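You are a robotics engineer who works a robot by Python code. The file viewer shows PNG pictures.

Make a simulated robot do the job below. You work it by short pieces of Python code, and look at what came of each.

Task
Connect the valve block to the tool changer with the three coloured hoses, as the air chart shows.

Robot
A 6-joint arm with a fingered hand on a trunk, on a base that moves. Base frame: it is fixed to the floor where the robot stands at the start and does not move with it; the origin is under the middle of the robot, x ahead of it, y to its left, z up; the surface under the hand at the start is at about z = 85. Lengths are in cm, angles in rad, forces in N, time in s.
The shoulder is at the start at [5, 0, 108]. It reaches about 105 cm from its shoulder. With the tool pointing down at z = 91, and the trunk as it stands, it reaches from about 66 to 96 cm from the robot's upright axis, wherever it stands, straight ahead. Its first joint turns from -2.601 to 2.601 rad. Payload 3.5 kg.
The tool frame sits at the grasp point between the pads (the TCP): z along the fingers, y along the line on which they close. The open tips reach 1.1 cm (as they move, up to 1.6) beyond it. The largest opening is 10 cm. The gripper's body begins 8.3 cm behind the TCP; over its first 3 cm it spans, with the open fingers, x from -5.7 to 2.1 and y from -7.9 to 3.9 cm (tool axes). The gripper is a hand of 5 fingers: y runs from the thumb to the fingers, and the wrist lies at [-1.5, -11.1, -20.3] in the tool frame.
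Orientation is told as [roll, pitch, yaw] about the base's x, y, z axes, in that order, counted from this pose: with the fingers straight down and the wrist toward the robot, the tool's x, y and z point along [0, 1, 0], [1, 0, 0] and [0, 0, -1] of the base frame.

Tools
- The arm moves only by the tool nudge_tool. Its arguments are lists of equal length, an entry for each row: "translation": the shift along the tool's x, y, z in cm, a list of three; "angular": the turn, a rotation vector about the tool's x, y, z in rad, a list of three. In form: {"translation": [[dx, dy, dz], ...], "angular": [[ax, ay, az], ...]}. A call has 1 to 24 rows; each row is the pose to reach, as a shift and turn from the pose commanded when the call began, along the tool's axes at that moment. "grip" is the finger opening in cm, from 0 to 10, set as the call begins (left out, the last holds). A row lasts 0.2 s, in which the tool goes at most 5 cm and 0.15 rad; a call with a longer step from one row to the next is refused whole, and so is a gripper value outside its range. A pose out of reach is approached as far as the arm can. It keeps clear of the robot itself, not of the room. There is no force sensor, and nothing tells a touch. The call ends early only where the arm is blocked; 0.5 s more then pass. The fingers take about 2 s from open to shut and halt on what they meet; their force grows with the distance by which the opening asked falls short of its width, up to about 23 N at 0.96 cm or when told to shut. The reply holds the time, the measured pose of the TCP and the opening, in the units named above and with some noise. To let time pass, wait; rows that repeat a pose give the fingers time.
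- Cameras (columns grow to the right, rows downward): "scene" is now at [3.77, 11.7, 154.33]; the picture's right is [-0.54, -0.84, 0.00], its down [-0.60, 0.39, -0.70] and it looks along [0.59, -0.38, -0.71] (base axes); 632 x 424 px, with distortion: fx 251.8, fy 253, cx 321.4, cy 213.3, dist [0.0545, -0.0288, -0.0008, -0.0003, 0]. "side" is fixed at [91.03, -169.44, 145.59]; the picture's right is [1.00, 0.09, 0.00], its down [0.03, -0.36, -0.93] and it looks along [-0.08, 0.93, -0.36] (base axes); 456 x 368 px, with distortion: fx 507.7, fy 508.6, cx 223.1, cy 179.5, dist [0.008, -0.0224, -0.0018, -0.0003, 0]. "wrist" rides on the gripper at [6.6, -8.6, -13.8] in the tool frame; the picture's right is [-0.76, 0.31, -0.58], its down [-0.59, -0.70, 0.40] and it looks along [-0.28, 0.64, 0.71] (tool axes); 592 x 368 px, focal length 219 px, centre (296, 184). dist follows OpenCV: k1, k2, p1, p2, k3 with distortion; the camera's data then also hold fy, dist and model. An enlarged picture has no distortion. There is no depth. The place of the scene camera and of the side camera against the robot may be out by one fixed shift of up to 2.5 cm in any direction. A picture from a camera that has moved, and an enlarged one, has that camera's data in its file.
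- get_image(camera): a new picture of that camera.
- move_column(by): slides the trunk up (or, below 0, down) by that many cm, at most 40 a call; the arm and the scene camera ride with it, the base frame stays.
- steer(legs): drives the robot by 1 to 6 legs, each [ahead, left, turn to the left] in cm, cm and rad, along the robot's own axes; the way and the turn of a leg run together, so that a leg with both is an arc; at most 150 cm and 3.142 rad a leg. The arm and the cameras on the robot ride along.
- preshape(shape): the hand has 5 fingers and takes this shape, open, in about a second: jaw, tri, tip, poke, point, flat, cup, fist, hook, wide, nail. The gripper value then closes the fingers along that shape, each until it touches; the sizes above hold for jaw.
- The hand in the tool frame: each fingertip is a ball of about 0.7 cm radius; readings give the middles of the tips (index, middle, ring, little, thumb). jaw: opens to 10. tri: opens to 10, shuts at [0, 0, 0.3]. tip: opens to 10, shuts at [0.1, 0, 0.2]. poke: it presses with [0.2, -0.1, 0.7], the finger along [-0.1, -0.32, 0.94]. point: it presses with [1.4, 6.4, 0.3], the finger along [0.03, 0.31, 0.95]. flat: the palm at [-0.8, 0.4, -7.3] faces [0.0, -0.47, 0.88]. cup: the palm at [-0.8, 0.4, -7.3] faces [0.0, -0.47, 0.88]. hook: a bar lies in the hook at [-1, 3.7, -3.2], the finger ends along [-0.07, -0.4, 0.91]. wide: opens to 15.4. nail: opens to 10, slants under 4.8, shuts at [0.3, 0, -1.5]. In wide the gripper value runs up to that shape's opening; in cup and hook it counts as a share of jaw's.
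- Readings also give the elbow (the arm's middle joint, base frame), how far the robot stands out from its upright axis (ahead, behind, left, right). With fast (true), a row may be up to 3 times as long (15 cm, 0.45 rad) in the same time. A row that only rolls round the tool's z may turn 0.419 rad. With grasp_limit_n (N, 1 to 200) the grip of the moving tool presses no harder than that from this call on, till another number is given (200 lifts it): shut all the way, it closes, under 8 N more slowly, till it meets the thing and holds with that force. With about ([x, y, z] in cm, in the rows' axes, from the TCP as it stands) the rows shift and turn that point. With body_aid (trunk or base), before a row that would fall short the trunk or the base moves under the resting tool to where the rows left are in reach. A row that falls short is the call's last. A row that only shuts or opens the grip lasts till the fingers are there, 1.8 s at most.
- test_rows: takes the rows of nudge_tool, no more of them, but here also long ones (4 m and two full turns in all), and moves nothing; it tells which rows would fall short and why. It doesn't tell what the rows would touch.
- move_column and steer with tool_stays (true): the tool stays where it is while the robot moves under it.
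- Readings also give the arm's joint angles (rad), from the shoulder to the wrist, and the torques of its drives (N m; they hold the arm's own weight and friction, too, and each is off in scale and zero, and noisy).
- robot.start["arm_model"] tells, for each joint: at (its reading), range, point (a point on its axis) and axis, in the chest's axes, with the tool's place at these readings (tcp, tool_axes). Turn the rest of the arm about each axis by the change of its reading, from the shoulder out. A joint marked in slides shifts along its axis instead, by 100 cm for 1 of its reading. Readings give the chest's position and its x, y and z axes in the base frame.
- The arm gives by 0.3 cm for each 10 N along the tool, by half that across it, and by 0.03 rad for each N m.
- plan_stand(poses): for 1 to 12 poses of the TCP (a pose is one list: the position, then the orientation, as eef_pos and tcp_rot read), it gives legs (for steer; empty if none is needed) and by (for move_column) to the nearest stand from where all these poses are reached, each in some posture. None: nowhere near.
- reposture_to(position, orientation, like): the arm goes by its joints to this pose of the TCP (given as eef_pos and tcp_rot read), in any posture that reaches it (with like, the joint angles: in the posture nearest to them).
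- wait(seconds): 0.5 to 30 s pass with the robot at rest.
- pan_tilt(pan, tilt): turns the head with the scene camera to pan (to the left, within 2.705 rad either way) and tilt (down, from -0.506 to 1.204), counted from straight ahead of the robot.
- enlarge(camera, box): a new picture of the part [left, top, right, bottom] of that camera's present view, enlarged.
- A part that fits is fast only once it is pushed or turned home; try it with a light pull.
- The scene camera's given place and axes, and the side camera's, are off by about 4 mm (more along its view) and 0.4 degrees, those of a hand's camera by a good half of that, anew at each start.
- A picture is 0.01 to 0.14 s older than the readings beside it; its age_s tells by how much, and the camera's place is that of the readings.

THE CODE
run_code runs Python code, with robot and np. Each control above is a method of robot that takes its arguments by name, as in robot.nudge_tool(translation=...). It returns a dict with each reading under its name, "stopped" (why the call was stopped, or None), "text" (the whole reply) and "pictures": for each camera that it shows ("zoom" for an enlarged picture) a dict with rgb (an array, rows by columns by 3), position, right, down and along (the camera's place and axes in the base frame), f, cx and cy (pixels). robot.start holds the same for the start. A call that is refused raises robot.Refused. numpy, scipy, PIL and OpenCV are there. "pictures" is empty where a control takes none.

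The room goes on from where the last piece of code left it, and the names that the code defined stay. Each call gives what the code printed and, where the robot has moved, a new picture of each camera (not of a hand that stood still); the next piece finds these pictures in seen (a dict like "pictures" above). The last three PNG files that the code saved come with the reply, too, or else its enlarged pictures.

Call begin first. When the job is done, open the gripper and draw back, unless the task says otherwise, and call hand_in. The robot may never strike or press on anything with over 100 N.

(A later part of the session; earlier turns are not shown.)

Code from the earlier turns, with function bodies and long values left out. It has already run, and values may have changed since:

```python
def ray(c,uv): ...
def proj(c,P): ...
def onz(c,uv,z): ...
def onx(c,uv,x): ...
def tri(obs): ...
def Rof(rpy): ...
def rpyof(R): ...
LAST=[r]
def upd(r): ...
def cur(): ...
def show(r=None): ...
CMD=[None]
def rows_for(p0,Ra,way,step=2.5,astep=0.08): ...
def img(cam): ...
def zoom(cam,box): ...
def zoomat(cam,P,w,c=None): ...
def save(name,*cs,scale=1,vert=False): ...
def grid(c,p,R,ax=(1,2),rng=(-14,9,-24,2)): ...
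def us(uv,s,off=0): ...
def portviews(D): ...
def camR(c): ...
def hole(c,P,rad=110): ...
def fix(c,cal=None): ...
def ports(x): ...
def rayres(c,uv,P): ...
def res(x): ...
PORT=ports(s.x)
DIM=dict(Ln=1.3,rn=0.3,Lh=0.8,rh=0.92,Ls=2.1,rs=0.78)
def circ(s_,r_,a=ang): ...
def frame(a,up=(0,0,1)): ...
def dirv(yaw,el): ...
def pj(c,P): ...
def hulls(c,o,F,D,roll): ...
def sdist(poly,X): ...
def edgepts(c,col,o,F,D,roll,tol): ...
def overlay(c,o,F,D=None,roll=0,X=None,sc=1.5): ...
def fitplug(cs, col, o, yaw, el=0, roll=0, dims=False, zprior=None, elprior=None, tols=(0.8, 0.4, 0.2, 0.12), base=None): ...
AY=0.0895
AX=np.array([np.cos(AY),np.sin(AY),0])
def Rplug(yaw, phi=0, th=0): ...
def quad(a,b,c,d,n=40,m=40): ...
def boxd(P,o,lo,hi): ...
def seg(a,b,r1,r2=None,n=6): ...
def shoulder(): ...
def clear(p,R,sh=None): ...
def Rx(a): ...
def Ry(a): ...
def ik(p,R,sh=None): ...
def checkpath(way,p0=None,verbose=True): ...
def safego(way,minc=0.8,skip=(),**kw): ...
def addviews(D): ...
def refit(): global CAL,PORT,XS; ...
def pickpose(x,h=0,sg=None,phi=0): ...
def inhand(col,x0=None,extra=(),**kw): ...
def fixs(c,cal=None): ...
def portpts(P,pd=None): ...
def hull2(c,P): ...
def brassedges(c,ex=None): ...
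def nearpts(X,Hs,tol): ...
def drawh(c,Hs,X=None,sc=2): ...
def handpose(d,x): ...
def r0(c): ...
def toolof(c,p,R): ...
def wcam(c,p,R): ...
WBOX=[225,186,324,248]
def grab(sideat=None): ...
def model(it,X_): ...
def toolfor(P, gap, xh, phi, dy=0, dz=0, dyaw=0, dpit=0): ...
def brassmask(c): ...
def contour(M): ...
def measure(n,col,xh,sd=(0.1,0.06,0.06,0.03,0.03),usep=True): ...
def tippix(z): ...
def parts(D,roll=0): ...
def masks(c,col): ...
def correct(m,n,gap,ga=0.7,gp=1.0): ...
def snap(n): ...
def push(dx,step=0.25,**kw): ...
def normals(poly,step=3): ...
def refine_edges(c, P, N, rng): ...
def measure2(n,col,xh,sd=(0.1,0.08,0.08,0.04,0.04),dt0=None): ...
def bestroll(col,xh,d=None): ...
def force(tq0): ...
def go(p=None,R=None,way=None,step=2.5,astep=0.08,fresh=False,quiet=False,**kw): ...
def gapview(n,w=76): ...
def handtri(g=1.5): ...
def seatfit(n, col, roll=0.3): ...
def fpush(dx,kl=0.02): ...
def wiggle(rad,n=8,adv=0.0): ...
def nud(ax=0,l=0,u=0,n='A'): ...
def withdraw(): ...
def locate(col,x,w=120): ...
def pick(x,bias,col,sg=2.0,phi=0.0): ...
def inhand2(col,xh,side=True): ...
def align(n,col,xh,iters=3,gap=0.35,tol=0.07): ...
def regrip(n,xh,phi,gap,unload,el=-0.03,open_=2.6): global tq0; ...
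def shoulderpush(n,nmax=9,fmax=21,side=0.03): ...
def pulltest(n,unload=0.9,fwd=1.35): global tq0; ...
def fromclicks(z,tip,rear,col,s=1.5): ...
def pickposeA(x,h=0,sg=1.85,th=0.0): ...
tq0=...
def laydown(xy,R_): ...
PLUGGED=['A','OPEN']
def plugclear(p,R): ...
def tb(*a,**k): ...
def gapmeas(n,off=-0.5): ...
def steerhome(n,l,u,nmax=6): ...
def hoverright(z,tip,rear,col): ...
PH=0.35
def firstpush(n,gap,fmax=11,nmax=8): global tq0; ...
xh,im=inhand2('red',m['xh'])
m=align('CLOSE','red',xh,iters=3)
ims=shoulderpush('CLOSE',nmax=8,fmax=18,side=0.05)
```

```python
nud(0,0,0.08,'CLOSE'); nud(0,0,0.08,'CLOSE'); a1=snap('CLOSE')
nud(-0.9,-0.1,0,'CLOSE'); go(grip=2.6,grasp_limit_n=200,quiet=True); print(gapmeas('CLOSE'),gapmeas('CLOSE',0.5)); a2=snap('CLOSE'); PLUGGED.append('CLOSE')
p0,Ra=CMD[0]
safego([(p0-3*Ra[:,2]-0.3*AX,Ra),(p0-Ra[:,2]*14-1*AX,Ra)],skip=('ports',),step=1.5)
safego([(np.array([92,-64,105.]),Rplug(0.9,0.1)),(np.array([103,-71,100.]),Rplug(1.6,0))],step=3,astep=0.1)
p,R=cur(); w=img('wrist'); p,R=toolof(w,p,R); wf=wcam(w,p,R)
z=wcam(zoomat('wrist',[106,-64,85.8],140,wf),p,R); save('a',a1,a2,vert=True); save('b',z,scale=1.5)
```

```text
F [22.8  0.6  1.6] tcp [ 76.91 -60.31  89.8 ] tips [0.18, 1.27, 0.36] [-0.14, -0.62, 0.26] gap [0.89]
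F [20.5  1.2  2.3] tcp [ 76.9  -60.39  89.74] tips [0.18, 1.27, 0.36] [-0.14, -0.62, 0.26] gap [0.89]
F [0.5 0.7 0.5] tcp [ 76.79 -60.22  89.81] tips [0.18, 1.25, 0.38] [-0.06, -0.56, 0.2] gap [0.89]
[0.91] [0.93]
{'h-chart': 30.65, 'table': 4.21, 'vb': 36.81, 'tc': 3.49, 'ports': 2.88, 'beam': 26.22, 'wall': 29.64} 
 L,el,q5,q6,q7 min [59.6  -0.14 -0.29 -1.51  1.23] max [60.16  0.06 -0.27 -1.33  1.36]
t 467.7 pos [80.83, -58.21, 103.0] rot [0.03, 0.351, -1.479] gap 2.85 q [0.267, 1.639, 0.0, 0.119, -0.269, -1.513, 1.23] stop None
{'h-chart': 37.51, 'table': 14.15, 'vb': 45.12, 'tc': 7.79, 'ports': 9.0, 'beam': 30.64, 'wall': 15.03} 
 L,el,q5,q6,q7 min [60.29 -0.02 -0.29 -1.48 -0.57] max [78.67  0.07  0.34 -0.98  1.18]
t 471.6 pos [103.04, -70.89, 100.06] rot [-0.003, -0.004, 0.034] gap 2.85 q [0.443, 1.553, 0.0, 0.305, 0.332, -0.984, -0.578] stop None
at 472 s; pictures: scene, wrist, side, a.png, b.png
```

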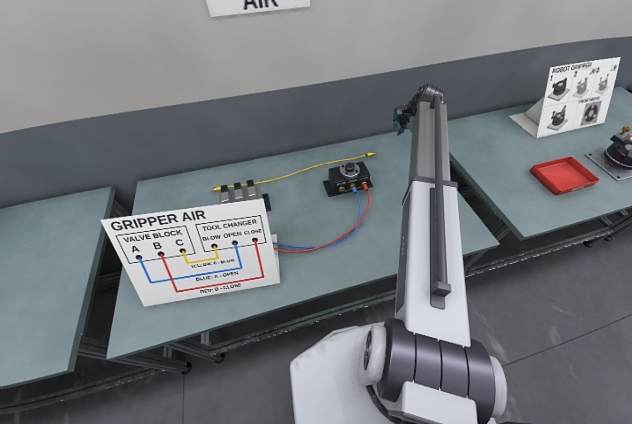

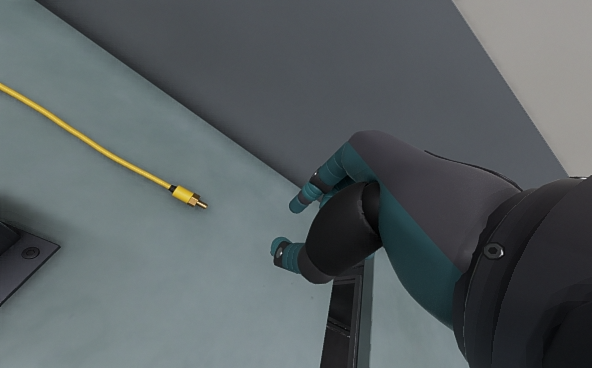

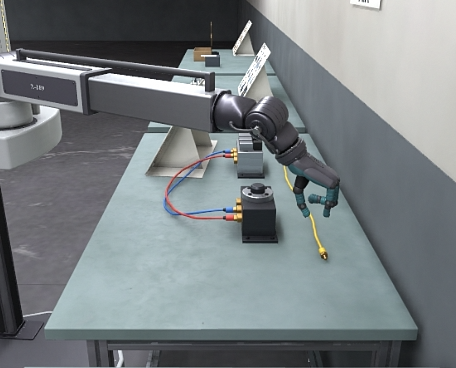

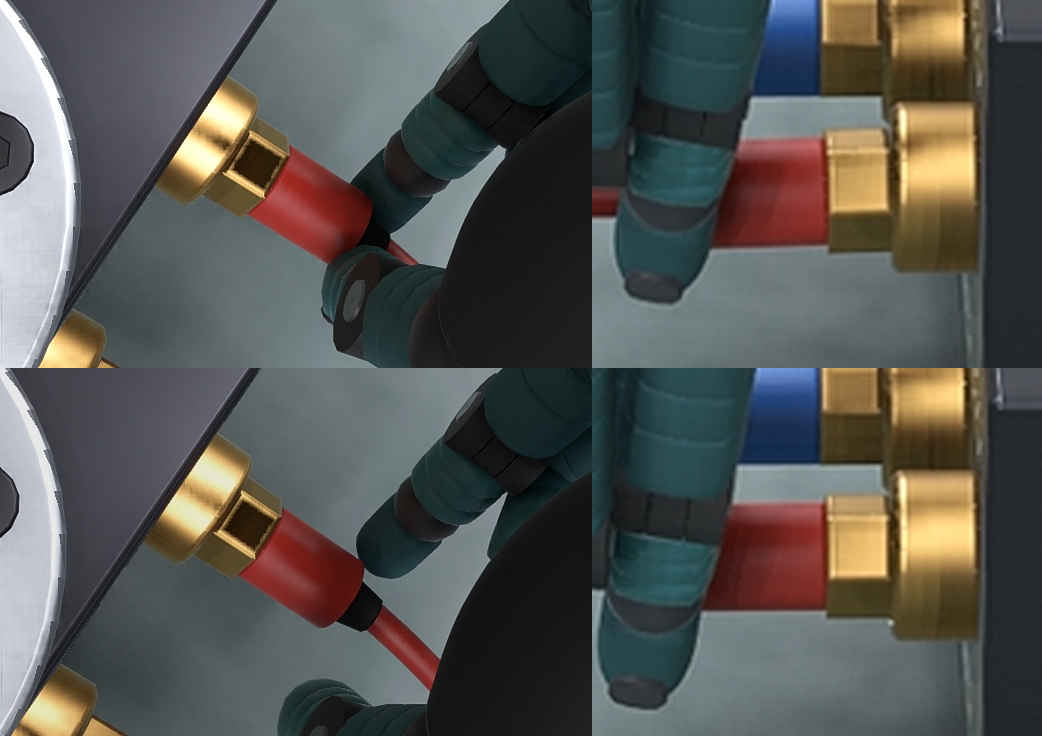

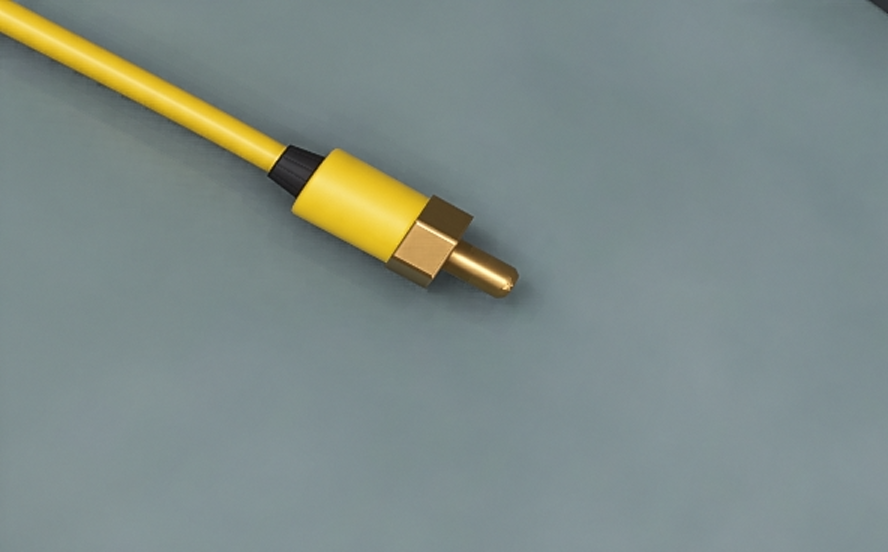

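```python
xy_,im=fromclicks(z,(511,284),(278,162),'yellow'); bias=p-CMD[0][0]; print(bias)
pp,Rp=pickposeA(xy_,th=0.0); print(clear(pp,Rp)); pp=pp-bias
safego([(pp+[0,-1,6],Rp),(pp+[0,0,3],Rp)],grip=2.8,step=2)
safego([(pp+[0,0,1.2],Rp),(pp,Rp)],skip=('table',),step=0.8)
go(grip=0,grasp_limit_n=6,quiet=True); upd(robot.wait(seconds=0.7))
go(grip=0,grasp_limit_n=16,quiet=True); upd(robot.wait(seconds=0.7)); print(LAST[0]['fingertips'],LAST[0]['finger_gap'])
safego([(pp+[0,0.5,2],Rp),(pp+[-1,3,8],Rp)],skip=('table',),step=1.2)
a0=zoom('wrist',[235,170,375,270])
safego([(np.array([101,-53,104.]),Rplug(1.5,0.1,-0.2)),(np.array([92,-42,108.]),Rplug(1.2,0.25,-0.3)),(np.array([82,-39,105.]),Rplug(0.9,0.45,-0.2))],step=1.5)
save('a',a0,zoom('side',[190,120,340,250]),zoom('scene',[200,140,400,270]))
```

```text
fit [106.455, -63.743, 85.79, -1.458, -0.003, 0.707] med res cm 0.01 [161]
[0.12 0.05 0.16]
{'h-chart': 46.9, 'table': 0.3, 'vb': 42.72, 'tc': 2.38, 'ports': 9.0, 'beam': 31.26, 'wall': 10.91, 'L': 80.22, 'q6': 0.82}
{'h-chart': 47.16, 'table': 3.14, 'vb': 43.76, 'tc': 4.82, 'ports': 9.0, 'beam': 31.51, 'wall': 11.03} 
 L,el,q5,q6,q7 min [78.65 -0.16  0.34 -0.98 -0.6 ] max [79.64 -0.03  0.35 -0.85 -0.58]
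t 474.2 pos [105.98, -62.06, 89.21] rot [0.003, 0.0, 0.115] gap 2.94 q [0.335, 1.415, 0.0, 0.316, 0.354, -0.853, -0.602] stop None
{'h-chart': 46.83, 'table': 0.14, 'vb': 42.7, 'tc': 2.24, 'ports': 9.0, 'beam': 31.26, 'wall': 11.03} 
 L,el,q5,q6,q7 min [79.77 -0.19  0.36 -0.84 -0.62] max [80.15 -0.17  0.37 -0.81 -0.6 ]
t 475.5 pos [106.01, -61.9, 86.27] rot [0.005, 0.0, 0.115] gap 2.94 q [0.333, 1.381, 0.0, 0.321, 0.365, -0.82, -0.618] stop None
[[0.07, 1.45, 0.23], [-0.78, -1.61, -4.95], [-2.29, -1.98, -5.49], [-3.25, -1.68, -6.22], [-0.05, -0.91, 0.39]] 0.87
{'h-chart': 43.65, 'table': 1.14, 'vb': 42.32, 'tc': 2.94, 'ports': 9.0, 'beam': 30.71, 'wall': 10.98} 
 L,el,q5,q6,q7 min [77.14 -0.18  0.32 -0.9  -0.61] max [79.88 -0.1   0.36 -0.82 -0.53]
t 481.1 pos [105.06, -58.83, 94.35] rot [0.001, 0.0, 0.113] gap 0.87 q [0.3, 1.478, 0.0, 0.291, 0.312, -0.901, -0.532] stop None
{'h-chart': 24.55, 'table': 9.26, 'vb': 27.98, 'tc': 6.38, 'ports': 9.0, 'beam': 22.85, 'wall': 12.15} 
 L,el,q5,q6,q7 min [57.   -0.08  0.02 -1.41 -0.49] max [76.65  0.12  0.31 -0.92  0.72]
t 487.6 pos [81.9, -38.97, 105.25] rot [0.201, 0.45, -0.673] gap 0.87 q [0.058, 1.676, 0.0, 0.089, 0.014, -1.417, 0.723] stop None
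at 488 s; pictures: scene, wrist, side, a.png
```

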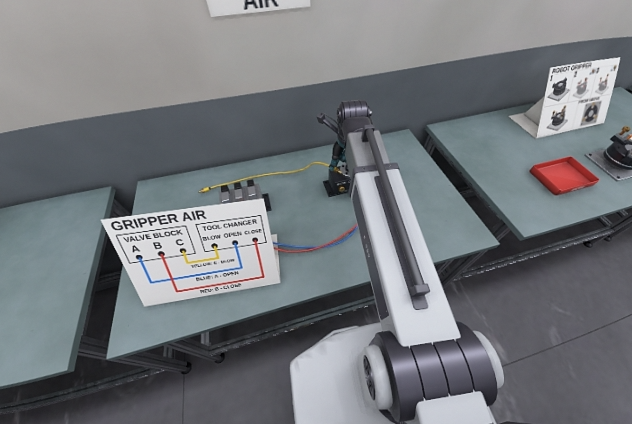

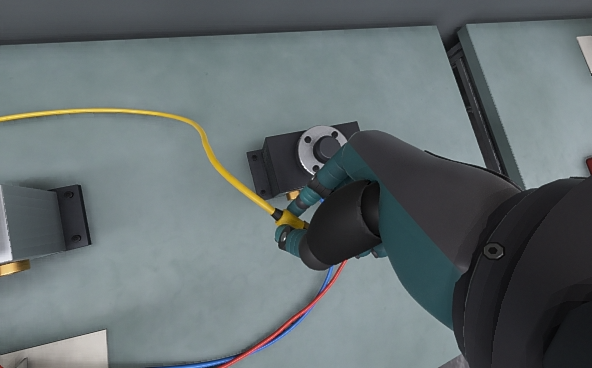

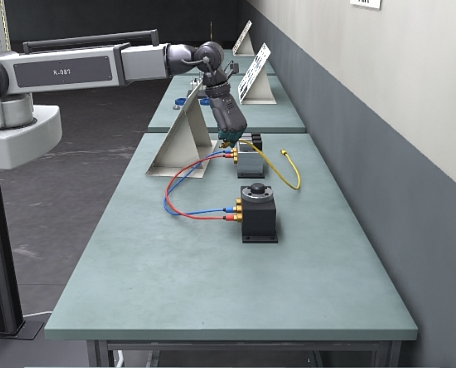

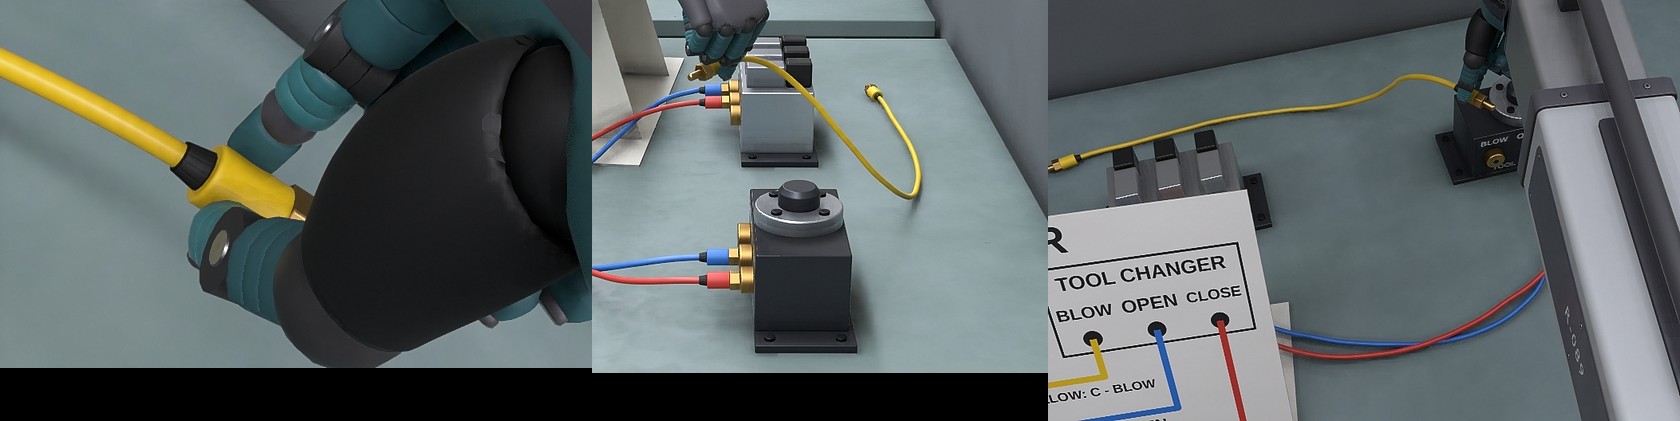

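```python
ims=[]
for P_,R_ in [([70,-44,103.],Rplug(0.8,0.7,-0.1)),([64,-56,101.],Rplug(0.9,0.7,-0.1)),([62,-68,98.],Rplug(1.05,0.55,0)),([61,-75,96.],Rplug(1.1,0.4,0)),([60.5,-80,93.],Rplug(1.15,0.25,0))]:
    tq0=LAST[0]['joint torques']
    safego([(np.array(P_),R_)],step=1.3,quiet=True); f=force(tq0); print(f,LAST[0]['finger_gap'])
    ims.append(zoom('side',[190,135,330,248]))
    if abs(f[1])>4: break
save('a',*ims[-4:])
```

```text
{'h-chart': 24.51, 'table': 16.24, 'vb': 28.53, 'tc': 7.54, 'ports': 9.0, 'beam': 23.42, 'wall': 33.35} 
 L,el,q5,q6,q7 min [51.14  0.07  0.03 -1.64  0.64] max [56.33  0.1   0.1  -1.44  0.71]
[-0.32  0.39 -3.96] 0.87
{'h-chart': 27.17, 'table': 14.24, 'vb': 36.04, 'tc': 14.43, 'ports': 9.0, 'beam': 29.31, 'wall': 41.82} 
 L,el,q5,q6,q7 min [49.75  0.04  0.09 -1.64  0.28] max [50.86  0.07  0.1  -1.64  0.6 ]
[-1.    0.35 -1.58] 0.87
{'h-chart': 36.58, 'table': 11.41, 'vb': 48.36, 'tc': 19.46, 'ports': 9.0, 'beam': 37.62, 'wall': 48.85} 
 L,el,q5,q6,q7 min [49.92 -0.01  0.01 -1.62 -0.11] max [51.51  0.03  0.08 -1.46  0.23]
[-1.46  1.04  3.64] 0.87
{'h-chart': 44.79, 'table': 9.6, 'vb': 55.85, 'tc': 25.28, 'ports': 9.0, 'beam': 41.31, 'wall': 53.24} 
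 L,el,q5,q6,q7 min [51.41 -0.05  0.02 -1.43 -0.31] max [51.88 -0.02  0.08 -1.29 -0.15]
[-0.2   0.54 -0.27] 0.85
{'h-chart': 50.45, 'table': 6.81, 'vb': 61.07, 'tc': 29.99, 'ports': 9.0, 'beam': 42.95, 'wall': 55.39} 
 L,el,q5,q6,q7 min [51.92 -0.12  0.1  -1.24 -0.5 ] max [52.43 -0.07  0.19 -1.1  -0.35]
[-2.12  0.89  0.66] 0.85
at 499 s; pictures: scene, wrist, side, a.png
```

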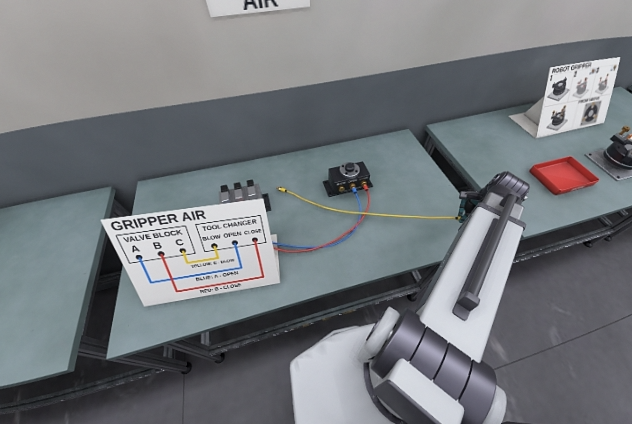

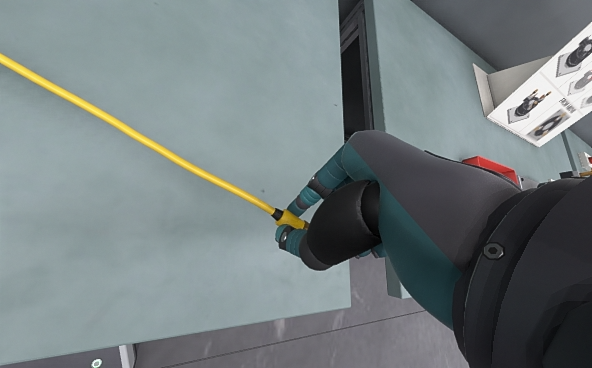

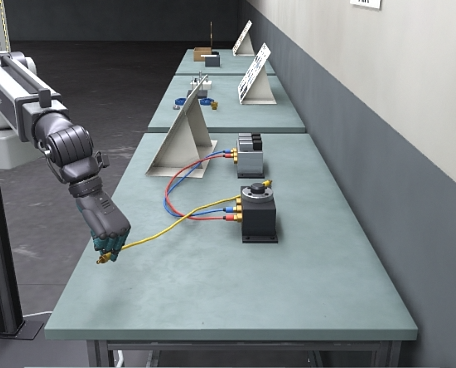

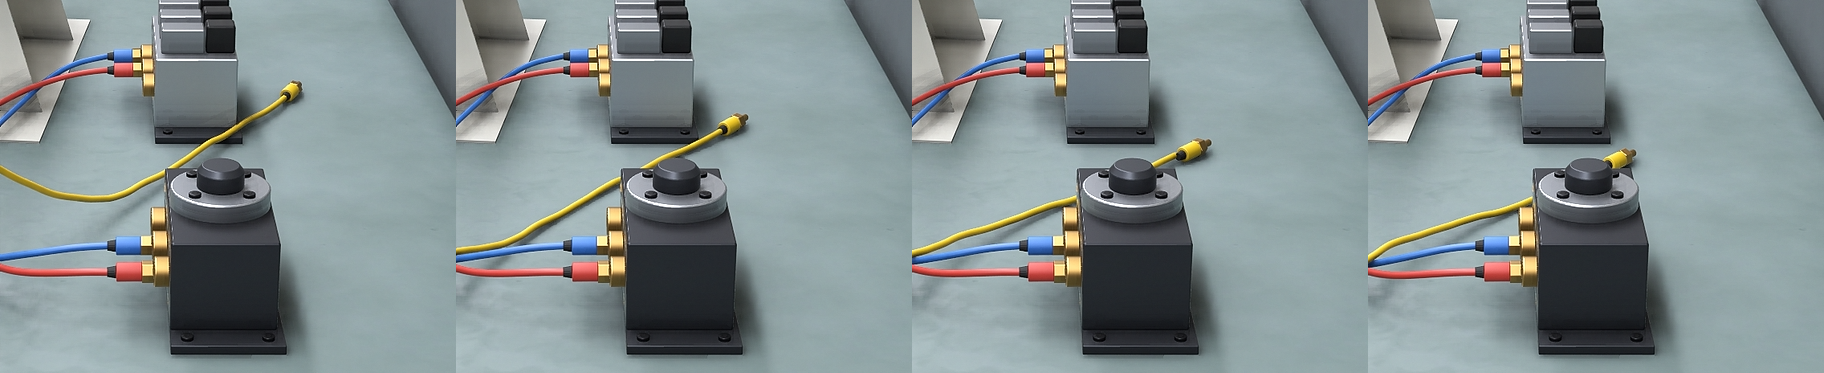

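```python
safego([(np.array([61,-84,90.]),Rplug(1.25,0.12,0))],step=1.2)
laydown([61.5,-84],Rplug(1.3,0.02,0.0))
safego([(np.array([80,-62,106.]),Rplug(1.3,0.1,0)),(np.array([90,-45,106.]),Rplug(1.3,0,0))],step=3)
r=upd(robot.steer(legs=[[2.5,-30,0]],tool_stays=True)); CMD[0]=None
print(r['stopped'],r['robot x, y, heading'],r['chest position']); show()
upd(robot.pan_tilt(pan=0.45,tilt=0.95))
xl=np.array([91.5,-23.5,85.79,0.9,0,0.3])
pp,Rp=pickpose(xl,6,2.0)
safego([(pp+[-1,-4,5],Rp),(pp,Rp)],step=2,grip=3.0,grasp_limit_n=200)
p,R=cur(); z=zoomat('wrist',xl[:3],150); p,R=toolof(z,p,R); z=wcam(z,p,R); save('a',z,scale=1.5)
```

```text
{'h-chart': 54.36, 'table': 4.01, 'vb': 64.53, 'tc': 33.14, 'ports': 9.0, 'beam': 43.61, 'wall': 56.78} 
 L,el,q5,q6,q7 min [52.86 -0.19  0.23 -1.06 -0.76] max [54.5  -0.14  0.36 -0.97 -0.56]
t 501.6 pos [60.91, -84.12, 90.16] rot [-0.006, 0.122, -0.324] gap 0.84 q [0.942, 1.388, 0.0, 0.066, 0.351, -0.974, -0.754] stop None
{'h-chart': 56.77, 'table': 0.26, 'vb': 65.91, 'tc': 33.51, 'ports': 9.0, 'beam': 43.7, 'wall': 57.29} 
 L,el,q5,q6,q7 min [54.23 -0.28  0.43 -0.92 -0.95] max [54.63 -0.22  0.52 -0.86 -0.84]
t 503.0 pos [61.54, -84.18, 86.33] rot [-0.002, 0.019, -0.274] gap 0.84 q [0.967, 1.295, 0.0, 0.066, 0.515, -0.855, -0.946] stop None
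{'h-chart': 55.62, 'table': 1.76, 'vb': 66.25, 'tc': 33.8, 'ports': 9.0, 'beam': 43.81, 'wall': 55.21} 
 L,el,q5,q6,q7 min [52.1  -0.25  0.41 -1.06 -0.93] max [54.24 -0.02  0.51 -0.88 -0.75]
t 506.5 pos [63.36, -82.16, 100.19] rot [-0.004, 0.019, -0.274] gap 3.02 q [0.916, 1.552, 0.0, 0.042, 0.407, -1.061, -0.749] stop None
{'h-chart': 24.21, 'table': 14.58, 'vb': 32.5, 'tc': 7.94, 'ports': 9.0, 'beam': 23.17, 'wall': 25.64} 
 L,el,q5,q6,q7 min [51.42 -0.01 -0.14 -1.13 -0.72] max [58.43  0.1   0.4  -1.02  0.24]
t 510.7 pos [89.88, -44.98, 106.26] rot [-0.005, 0.002, -0.269] gap 3.02 q [0.073, 1.655, 0.0, 0.103, -0.141, -1.026, 0.232] stop None
None [18.67, -69.28, 0.007] [18.5, -69.18, 121.74]
t 517.2 pos [89.9, -45.0, 106.27] rot [-0.005, 0.002, -0.271] gap 3.02 q [-0.433, 1.651, 0.0, 0.133, -0.438, -1.171, 0.778] stop None
{'h-chart': 7.46, 'table': 6.26, 'vb': 8.65, 'tc': 4.96, 'ports': 9.0, 'beam': 6.97, 'wall': 23.88} 
 L,el,q5,q6,q7 min [61.9  -0.12 -0.65 -1.38  0.84] max [76.    0.07 -0.46 -1.18  1.51]
t 521.9 pos [90.1, -25.05, 92.61] rot [0.021, 0.005, -0.672] gap 3.19 q [-0.712, 1.456, 0.0, 0.279, -0.642, -1.354, 1.504] stop None
at 522 s; pictures: scene, wrist, side, a.png
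```

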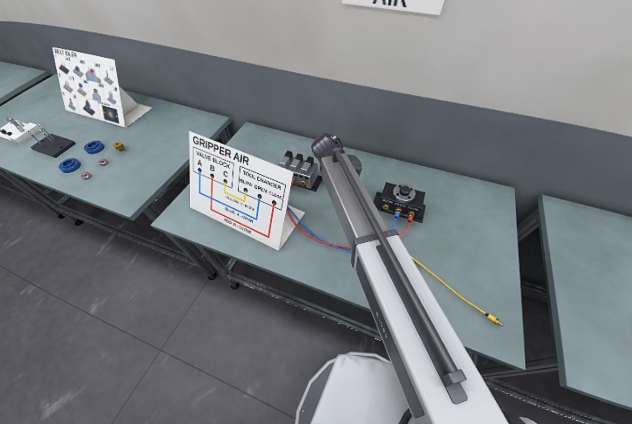

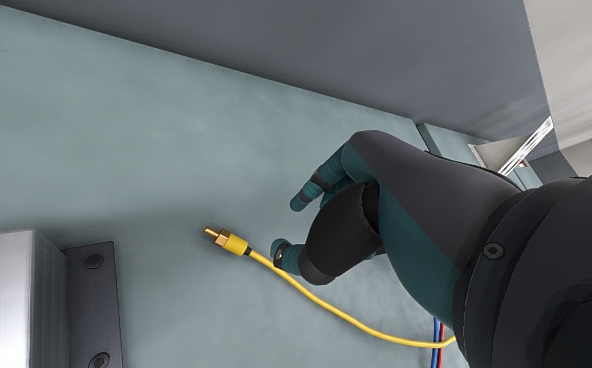

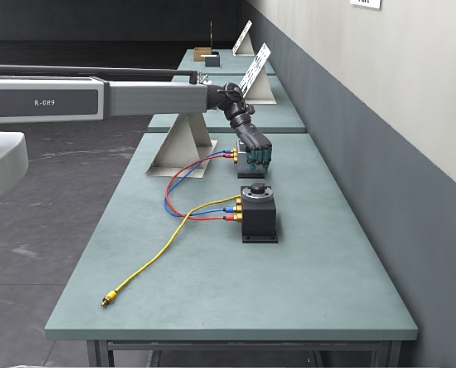

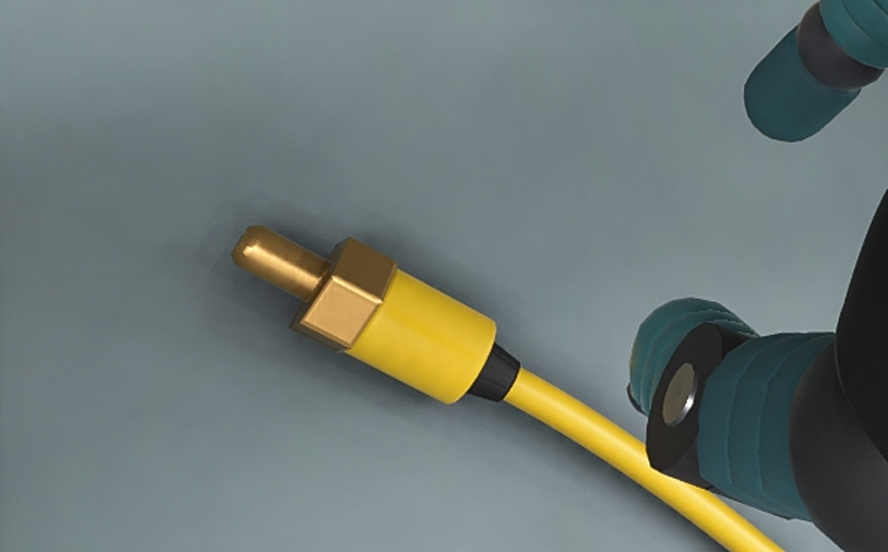

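```python
xr,im=fromclicks(z,(245,245),(511,385),'yellow'); bias=p-CMD[0][0]
print(xr,bias)
pp,Rp=pickpose(xr,3,2.0); safego([(pp-bias,Rp)],step=1.5)
xr2,im,bias2=locate('yellow',xr); bias=(bias+bias2)/2
print(xr2,bias2)
save(im,'loc.png') if not isinstance(im,list) else None
```

```text
fit [91.383, -21.247, 85.79, 0.958, -0.001, 0.358] med res cm 0.01 [191]
[ 91.38 -21.25  85.79   0.96  -0.     0.36] [-0.07  0.07  0.52]
{'h-chart': 6.97, 'table': 2.74, 'vb': 4.7, 'tc': 10.69, 'ports': 9.0, 'beam': 5.75, 'wall': 23.59} 
 L,el,q5,q6,q7 min [76.36 -0.17 -0.65 -1.32  1.5 ] max [77.26 -0.14 -0.65 -1.28  1.51]
t 522.9 pos [90.17, -22.99, 89.0] rot [0.02, -0.003, -0.614] gap 3.19 q [-0.73, 1.408, 0.0, 0.293, -0.653, -1.292, 1.503] stop None
fit [91.351, -21.242, 85.79, 0.96, -0.001, 0.343] med res cm 0.006 [212]
[ 91.35 -21.24  85.79   0.96  -0.     0.34] [-0.01 -0.02  0.42]
Traceback (most recent call last):
  File "code92", line 6, in <module>
    save(im,'loc.png') if not isinstance(im,list) else None
    ~~~~^^^^^^^^^^^^^^
  File "code4", line 50, in save
    ims=[np.array(i,np.uint8) for i in ims]
         ~~~~~~~~^^^^^^^^^^^^
ValueError: invalid literal for int() with base 10: 'loc.png'
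at 523 s; pictures: scene, wrist, side, 1331_zoom.png
```

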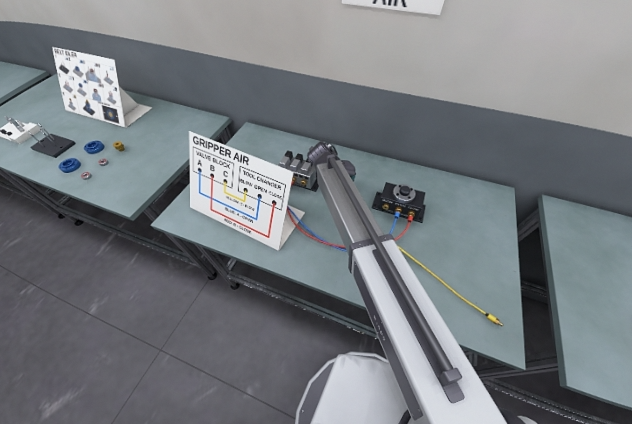

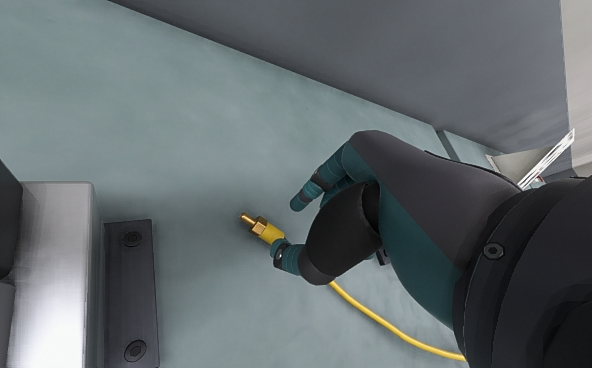

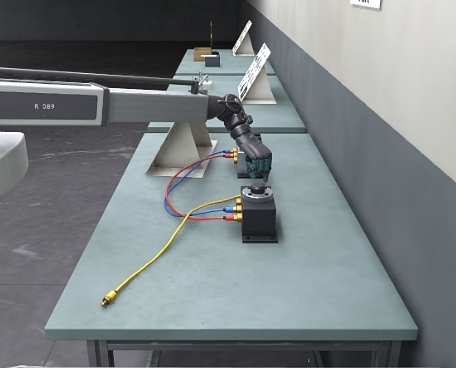

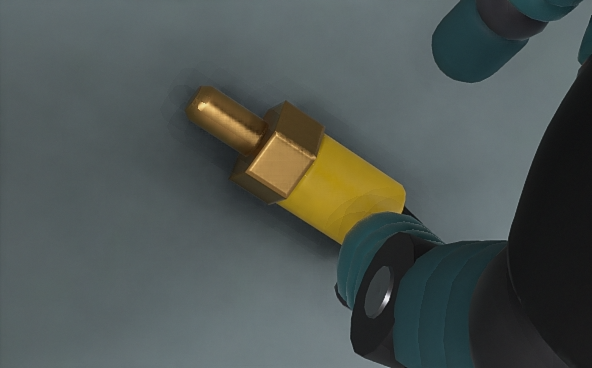

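```python
pp,Rp=pick((xr+xr2)/2,bias-[0,0,0.1],'yellow',sg=2.05)
```

```text
{'h-chart': 7.22, 'table': -0.16, 'vb': 1.97, 'tc': 10.08, 'ports': 8.4, 'beam': 5.71, 'wall': 23.66} 
 L,el,q5,q6,q7 min [77.43 -0.2  -0.66 -1.27  1.51] max [77.72 -0.18 -0.66 -1.25  1.53]
t 523.9 pos [90.1, -22.86, 86.27] rot [0.02, -0.001, -0.614] gap 3.19 q [-0.731, 1.374, 0.0, 0.297, -0.66, -1.264, 1.527] stop None
[[0.16, 1.32, 0.26], [-0.8, -1.52, -4.91], [-2.25, -1.99, -5.38], [-3.19, -1.72, -6.26], [-0.14, -1.08, 0.18]] 1.11
at 528 s; pictures: scene, wrist, side
```

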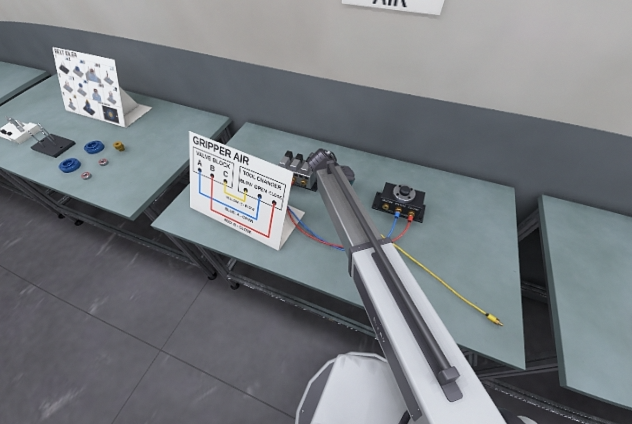

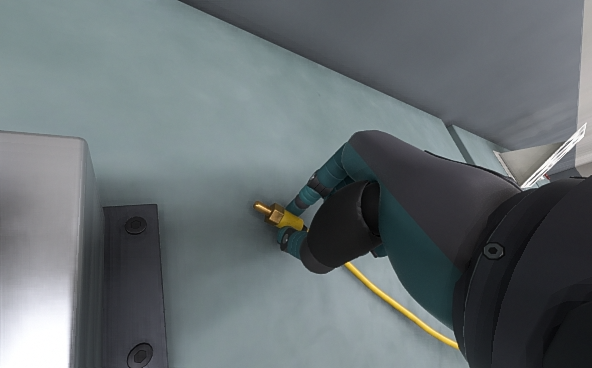

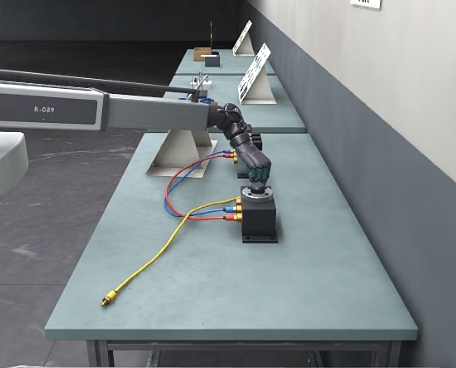

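```python
go(grip=0,grasp_limit_n=15,quiet=True)
safego([(pp+[0,-0.5,2],Rp),(pp+[-1,-2,7],Rp),(np.array([81,-27,97.]),Rplug(0.7,0.2)),(np.array([77,-28,95.]),Rplug(AY,0.3))],skip=('table',),step=1.5)
xh,im=inhand2('yellow',np.array([2.05,-0.2,-0.45,0.03,0.02,0.7]))
save('ih',im)
```

```text
{'h-chart': 6.17, 'table': 0.84, 'vb': 2.98, 'tc': 10.23, 'ports': 9.0, 'beam': 5.88, 'wall': 23.68} 
 L,el,q5,q6,q7 min [69.01 -0.19 -0.66 -1.71  1.46] max [77.4  -0.04 -0.28 -1.26  2.19]
t 533.4 pos [76.92, -27.98, 95.38] rot [-0.005, 0.298, -1.482] gap 0.87 q [-0.719, 1.518, 0.0, 0.211, -0.278, -1.726, 2.189] stop None
inhand [2.218, -0.372, -0.486, -0.014, 0.032, 1.497] side shift [-0.09  0.01  0.1 ] 114 68
at 533 s; pictures: scene, wrist, side, ih.png
```

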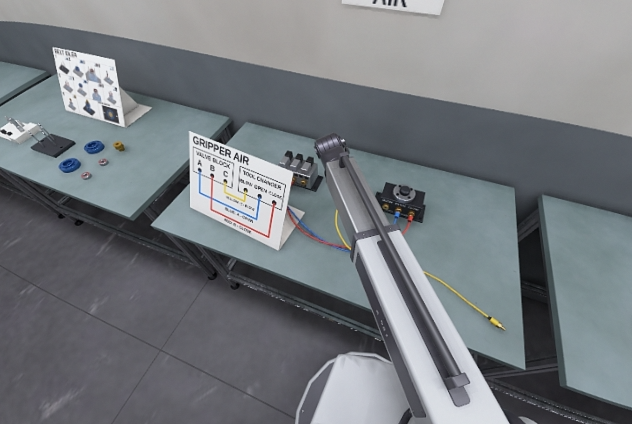

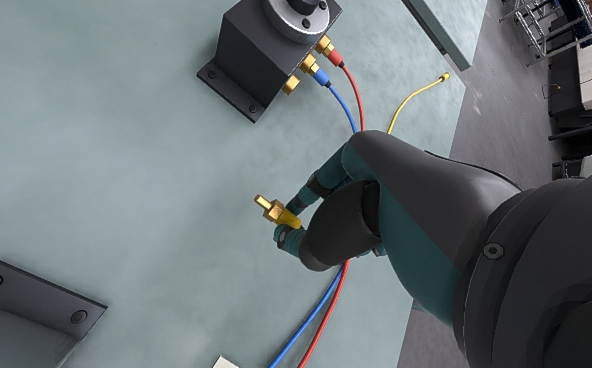

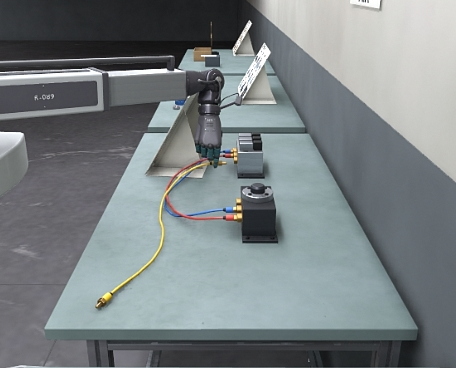

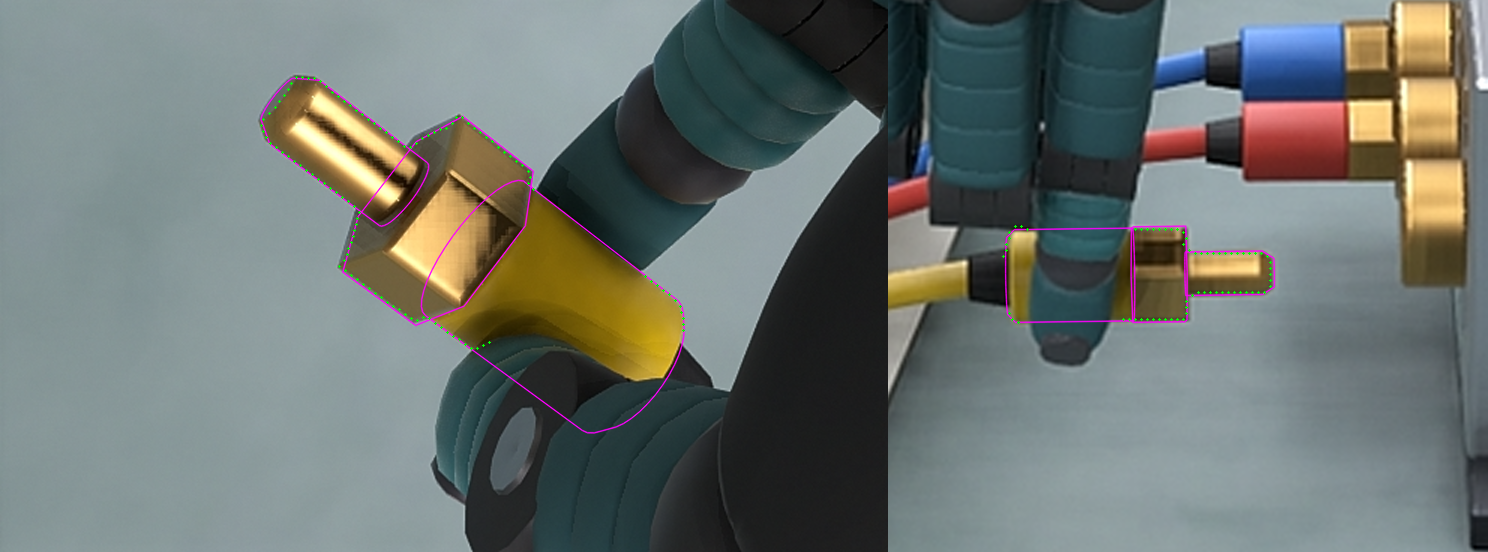

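```python
for deg in [45,50,55,60,64]:
    ph=np.radians(deg); print('---',deg)
    xg=np.array([3.6,0,-0.3,0,-0.03,0])
    for nm,t in [('pre',tb(PORT['C'],0.65,xh,ph)),('in',tb(PORT['C'],-1.0,xh,ph)),('home',tb(PORT['C'],-DIM['Ln'],xg,ph))]:
        print(nm,t[0].round(1),plugclear(*t)); checkpath([t,t]) if False else None
        print(clear(*t))
```

```text
--- 45
pre [77.2 -9.7 89.8] {'A': 6.76, 'OPEN': 30.12, 'B': 2.18, 'CLOSE': 34.82}
{'h-chart': 3.3, 'table': 2.93, 'vb': 4.04, 'tc': 22.35, 'ports': 3.32, 'beam': 2.46, 'wall': 29.51, 'L': 75.61, 'q6': 1.37}
in [78.8 -9.6 89.8] {'A': 6.73, 'OPEN': 30.12, 'B': 2.09, 'CLOSE': 34.82}
{'h-chart': 4.93, 'table': 2.93, 'vb': 2.46, 'tc': 22.14, 'ports': 1.77, 'beam': 3.41, 'wall': 27.86, 'L': 76.88, 'q6': 1.37}
home [77.9 -9.7 89.3] {'A': 6.66, 'OPEN': 30.04, 'B': 1.94, 'CLOSE': 34.75}
{'h-chart': 2.85, 'table': 2.43, 'vb': 3.57, 'tc': 22.13, 'ports': 2.77, 'beam': 2.16, 'wall': 29.58, 'L': 75.45, 'q6': 1.33}
--- 50
pre [77.2 -9.8 89.8] {'A': 6.92, 'OPEN': 29.61, 'B': 2.34, 'CLOSE': 34.32}
{'h-chart': 3.71, 'table': 2.84, 'vb': 4.06, 'tc': 21.87, 'ports': 3.33, 'beam': 3.88, 'wall': 29.51, 'L': 74.48, 'q6': 1.31}
in [78.8 -9.6 89.8] {'A': 6.88, 'OPEN': 29.61, 'B': 2.26, 'CLOSE': 34.32}
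{'h-chart': 5.28, 'table': 2.84, 'vb': 2.47, 'tc': 21.65, 'ports': 1.78, 'beam': 4.81, 'wall': 27.86, 'L': 75.77, 'q6': 1.31}
home [77.9 -9.7 89.3] {'A': 6.76, 'OPEN': 29.57, 'B': 2.06, 'CLOSE': 34.3}
{'h-chart': 3.28, 'table': 2.34, 'vb': 3.57, 'tc': 21.7, 'ports': 2.77, 'beam': 3.54, 'wall': 29.58, 'L': 74.34, 'q6': 1.26}
--- 55
pre [77.2 -9.8 89.7] {'A': 7.07, 'OPEN': 29.05, 'B': 2.5, 'CLOSE': 32.97}
{'h-chart': 4.41, 'table': 2.76, 'vb': 4.07, 'tc': 21.35, 'ports': 3.34, 'beam': 5.29, 'wall': 29.51, 'L': 73.45, 'q6': 1.25}
in [78.8 -9.7 89.7] {'A': 7.04, 'OPEN': 29.01, 'B': 2.43, 'CLOSE': 32.94}
{'h-chart': 5.46, 'table': 2.76, 'vb': 2.48, 'tc': 21.09, 'ports': 1.79, 'beam': 6.21, 'wall': 27.86, 'L': 74.76, 'q6': 1.25}
home [77.9 -9.7 89.2] {'A': 6.87, 'OPEN': 28.92, 'B': 2.18, 'CLOSE': 32.88}
{'h-chart': 4.11, 'table': 2.27, 'vb': 3.56, 'tc': 21.24, 'ports': 2.76, 'beam': 4.91, 'wall': 29.58, 'L': 73.34, 'q6': 1.21}
--- 60
pre [77.2 -9.9 89.7] {'A': 7.24, 'OPEN': 26.99, 'B': 2.67, 'CLOSE': 30.9}
{'h-chart': 4.1, 'table': 2.68, 'vb': 4.08, 'tc': 19.48, 'ports': 3.35, 'beam': 6.68, 'wall': 29.51, 'L': 72.54, 'q6': 1.19}
in [78.8 -9.7 89.7] {'A': 7.21, 'OPEN': 26.95, 'B': 2.6, 'CLOSE': 30.87}
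{'h-chart': 5.2, 'table': 2.68, 'vb': 2.47, 'tc': 19.07, 'ports': 1.8, 'beam': 7.59, 'wall': 27.86, 'L': 73.86, 'q6': 1.2}
home [77.9 -9.7 89.2] {'A': 7.0, 'OPEN': 26.91, 'B': 2.31, 'CLOSE': 30.86}
{'h-chart': 3.97, 'table': 2.2, 'vb': 3.55, 'tc': 19.55, 'ports': 2.76, 'beam': 6.27, 'wall': 29.58, 'L': 72.45, 'q6': 1.15}
--- 64
pre [77.2 -9.9 89.7] {'A': 7.37, 'OPEN': 25.33, 'B': 2.8, 'CLOSE': 29.24}
{'h-chart': 3.86, 'table': 2.43, 'vb': 4.07, 'tc': 17.89, 'ports': 3.35, 'beam': 7.76, 'wall': 29.51, 'L': 71.9, 'q6': 1.15}
in [78.8 -9.8 89.7] {'A': 7.34, 'OPEN': 25.29, 'B': 2.73, 'CLOSE': 29.2}
{'h-chart': 4.99, 'table': 2.43, 'vb': 2.47, 'tc': 17.45, 'ports': 1.8, 'beam': 8.66, 'wall': 27.86, 'L': 73.24, 'q6': 1.16}
home [77.9 -9.7 89.2] {'A': 7.1, 'OPEN': 25.29, 'B': 2.42, 'CLOSE': 29.24}
{'h-chart': 3.77, 'table': 1.95, 'vb': 3.54, 'tc': 18.01, 'ports': 2.76, 'beam': 7.32, 'wall': 29.58, 'L': 71.83, 'q6': 1.11}
at 533 s; pictures: none, as the robot has not moved
```

```python
PH=np.radians(55)
safego([tb(PORT['C'],0.9,xh,PH,dy=-12,dz=4),tb(PORT['C'],0.8,xh,PH,dy=-2,dz=2.5),tb(PORT['C'],0.65,xh,PH)],step=1.3)
m=measure2('C','yellow',xh); print({k:v for k,v in m.items() if k in ('e','a','xh')}, m.keys())
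```

```text
{'h-chart': 4.41, 'table': 2.76, 'vb': 4.07, 'tc': 11.23, 'ports': 3.34, 'beam': 5.29, 'wall': 29.51} 
 L,el,q5,q6,q7 min [66.21 -0.15 -0.24 -1.68  1.99] max [73.45 -0.06  0.29 -1.25  2.18]
t 538.5 pos [77.03, -9.76, 90.26] rot [-0.015, 0.963, -1.463] gap 0.83 q [-0.735, 1.424, 0.0, 0.253, 0.278, -1.253, 2.126] stop None
C tip(ax,left,up) [-0.68  0.11  0.19] axis left,up [0.01, -0.003] | dtool [-0.09 -0.03 -0.  ] inhand [2.301, -0.328, -0.501, -0.007, 0.019, 1.366] 115 55 73
 fine: tip [-0.68  0.14  0.11] axis [0.021, -0.036] | dtool [-0.1  -0.03 -0.  ] inhand [2.302, -0.349, -0.532, -0.028, -0.008, 1.365, 0.509, -0.264] 53 23 68
{'e': array([-0.68,  0.14,  0.11]), 'a': array([ 1.  ,  0.02, -0.04]), 'xh': array([ 2.3 , -0.35, -0.53, -0.03, -0.01,  1.36])} dict_keys(['e', 'a', 'xh', 'im', 'd'])
at 539 s; pictures: scene, wrist, side, 1346_zoom.png, 1348_zoom.png, 1349_zoom.png
```

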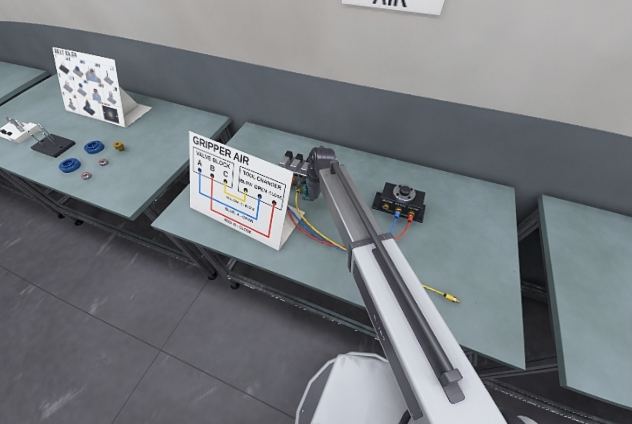

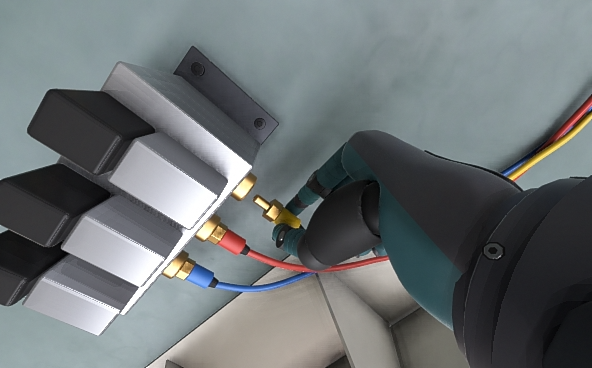

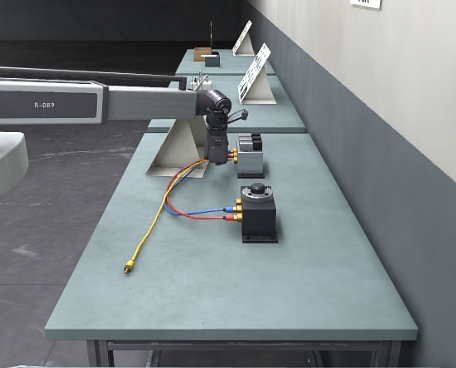

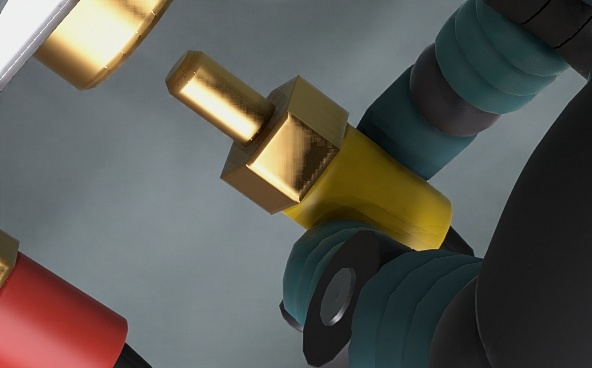

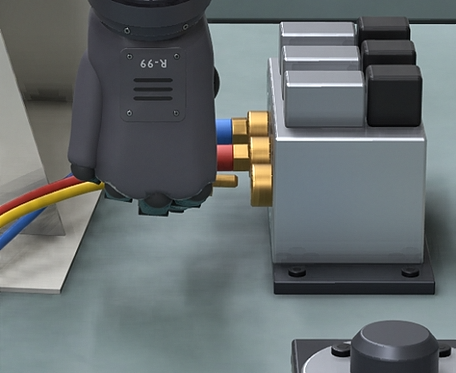

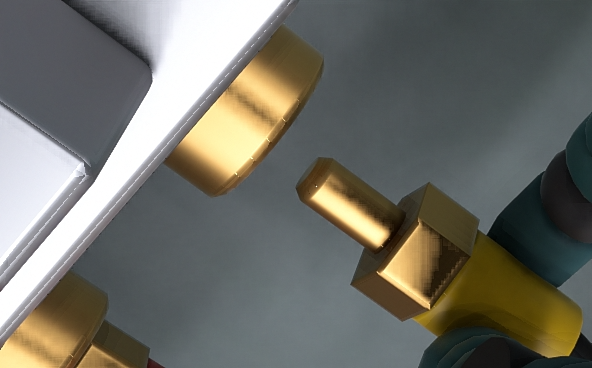

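```python
m=align('C','yellow',m['xh'],iters=3); save('al',m['im'])
```

```text
C tip(ax,left,up) [-0.67  0.12  0.18] axis left,up [0.018, -0.022] | dtool [-0.08 -0.05  0.03] inhand [2.3, -0.339, -0.521, -0.018, 0.002, 1.371] 116 53 72
 fine: tip [-0.69  0.15  0.11] axis [0.024, -0.043] | dtool [-0.09 -0.04  0.01] inhand [2.301, -0.351, -0.536, -0.032, -0.014, 1.365, 0.514, -0.318] 54 23 68
C tip(ax,left,up) [-0.28 -0.12 -0.01] axis left,up [-0.007, -0.017] | dtool [-0.22 -0.03  0.08] inhand [2.32, -0.369, -0.506, -0.044, -0.001, 1.376] 115 51 72
 fine: tip [-0.28 -0.12 -0.03] axis [-0.002, -0.039] | dtool [-0.23 -0.04  0.1 ] inhand [2.326, -0.377, -0.515, -0.059, -0.018, 1.361, -0.088, -0.591] 48 31 61
C tip(ax,left,up) [-0.33  0.08  0.06] axis left,up [0.006, 0.02] | dtool [-0.23 -0.12  0.01] inhand [2.303, -0.346, -0.518, -0.033, -0.008, 1.372] 116 52 71
 fine: tip [-0.34  0.09  0.03] axis [0.009, 0.011] | dtool [-0.24 -0.12  0.02] inhand [2.3, -0.355, -0.529, -0.038, -0.016, 1.358, 0.138, -0.476] 55 31 68
C tip(ax,left,up) [-0.35  0.04 -0.02] axis left,up [-0.002, 0.016] | dtool [-0.26  0.02  0.02] inhand [2.297, -0.352, -0.528, -0.031, -0.007, 1.375] 117 52 71
 fine: tip [-0.36  0.05 -0.05] axis [0.0, 0.009] | dtool [-0.27  0.02  0.02] inhand [2.29, -0.368, -0.551, -0.036, -0.013, 1.37, 0.158, -0.789] 54 38 67
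at 540 s; pictures: scene, wrist, side, al.png
```

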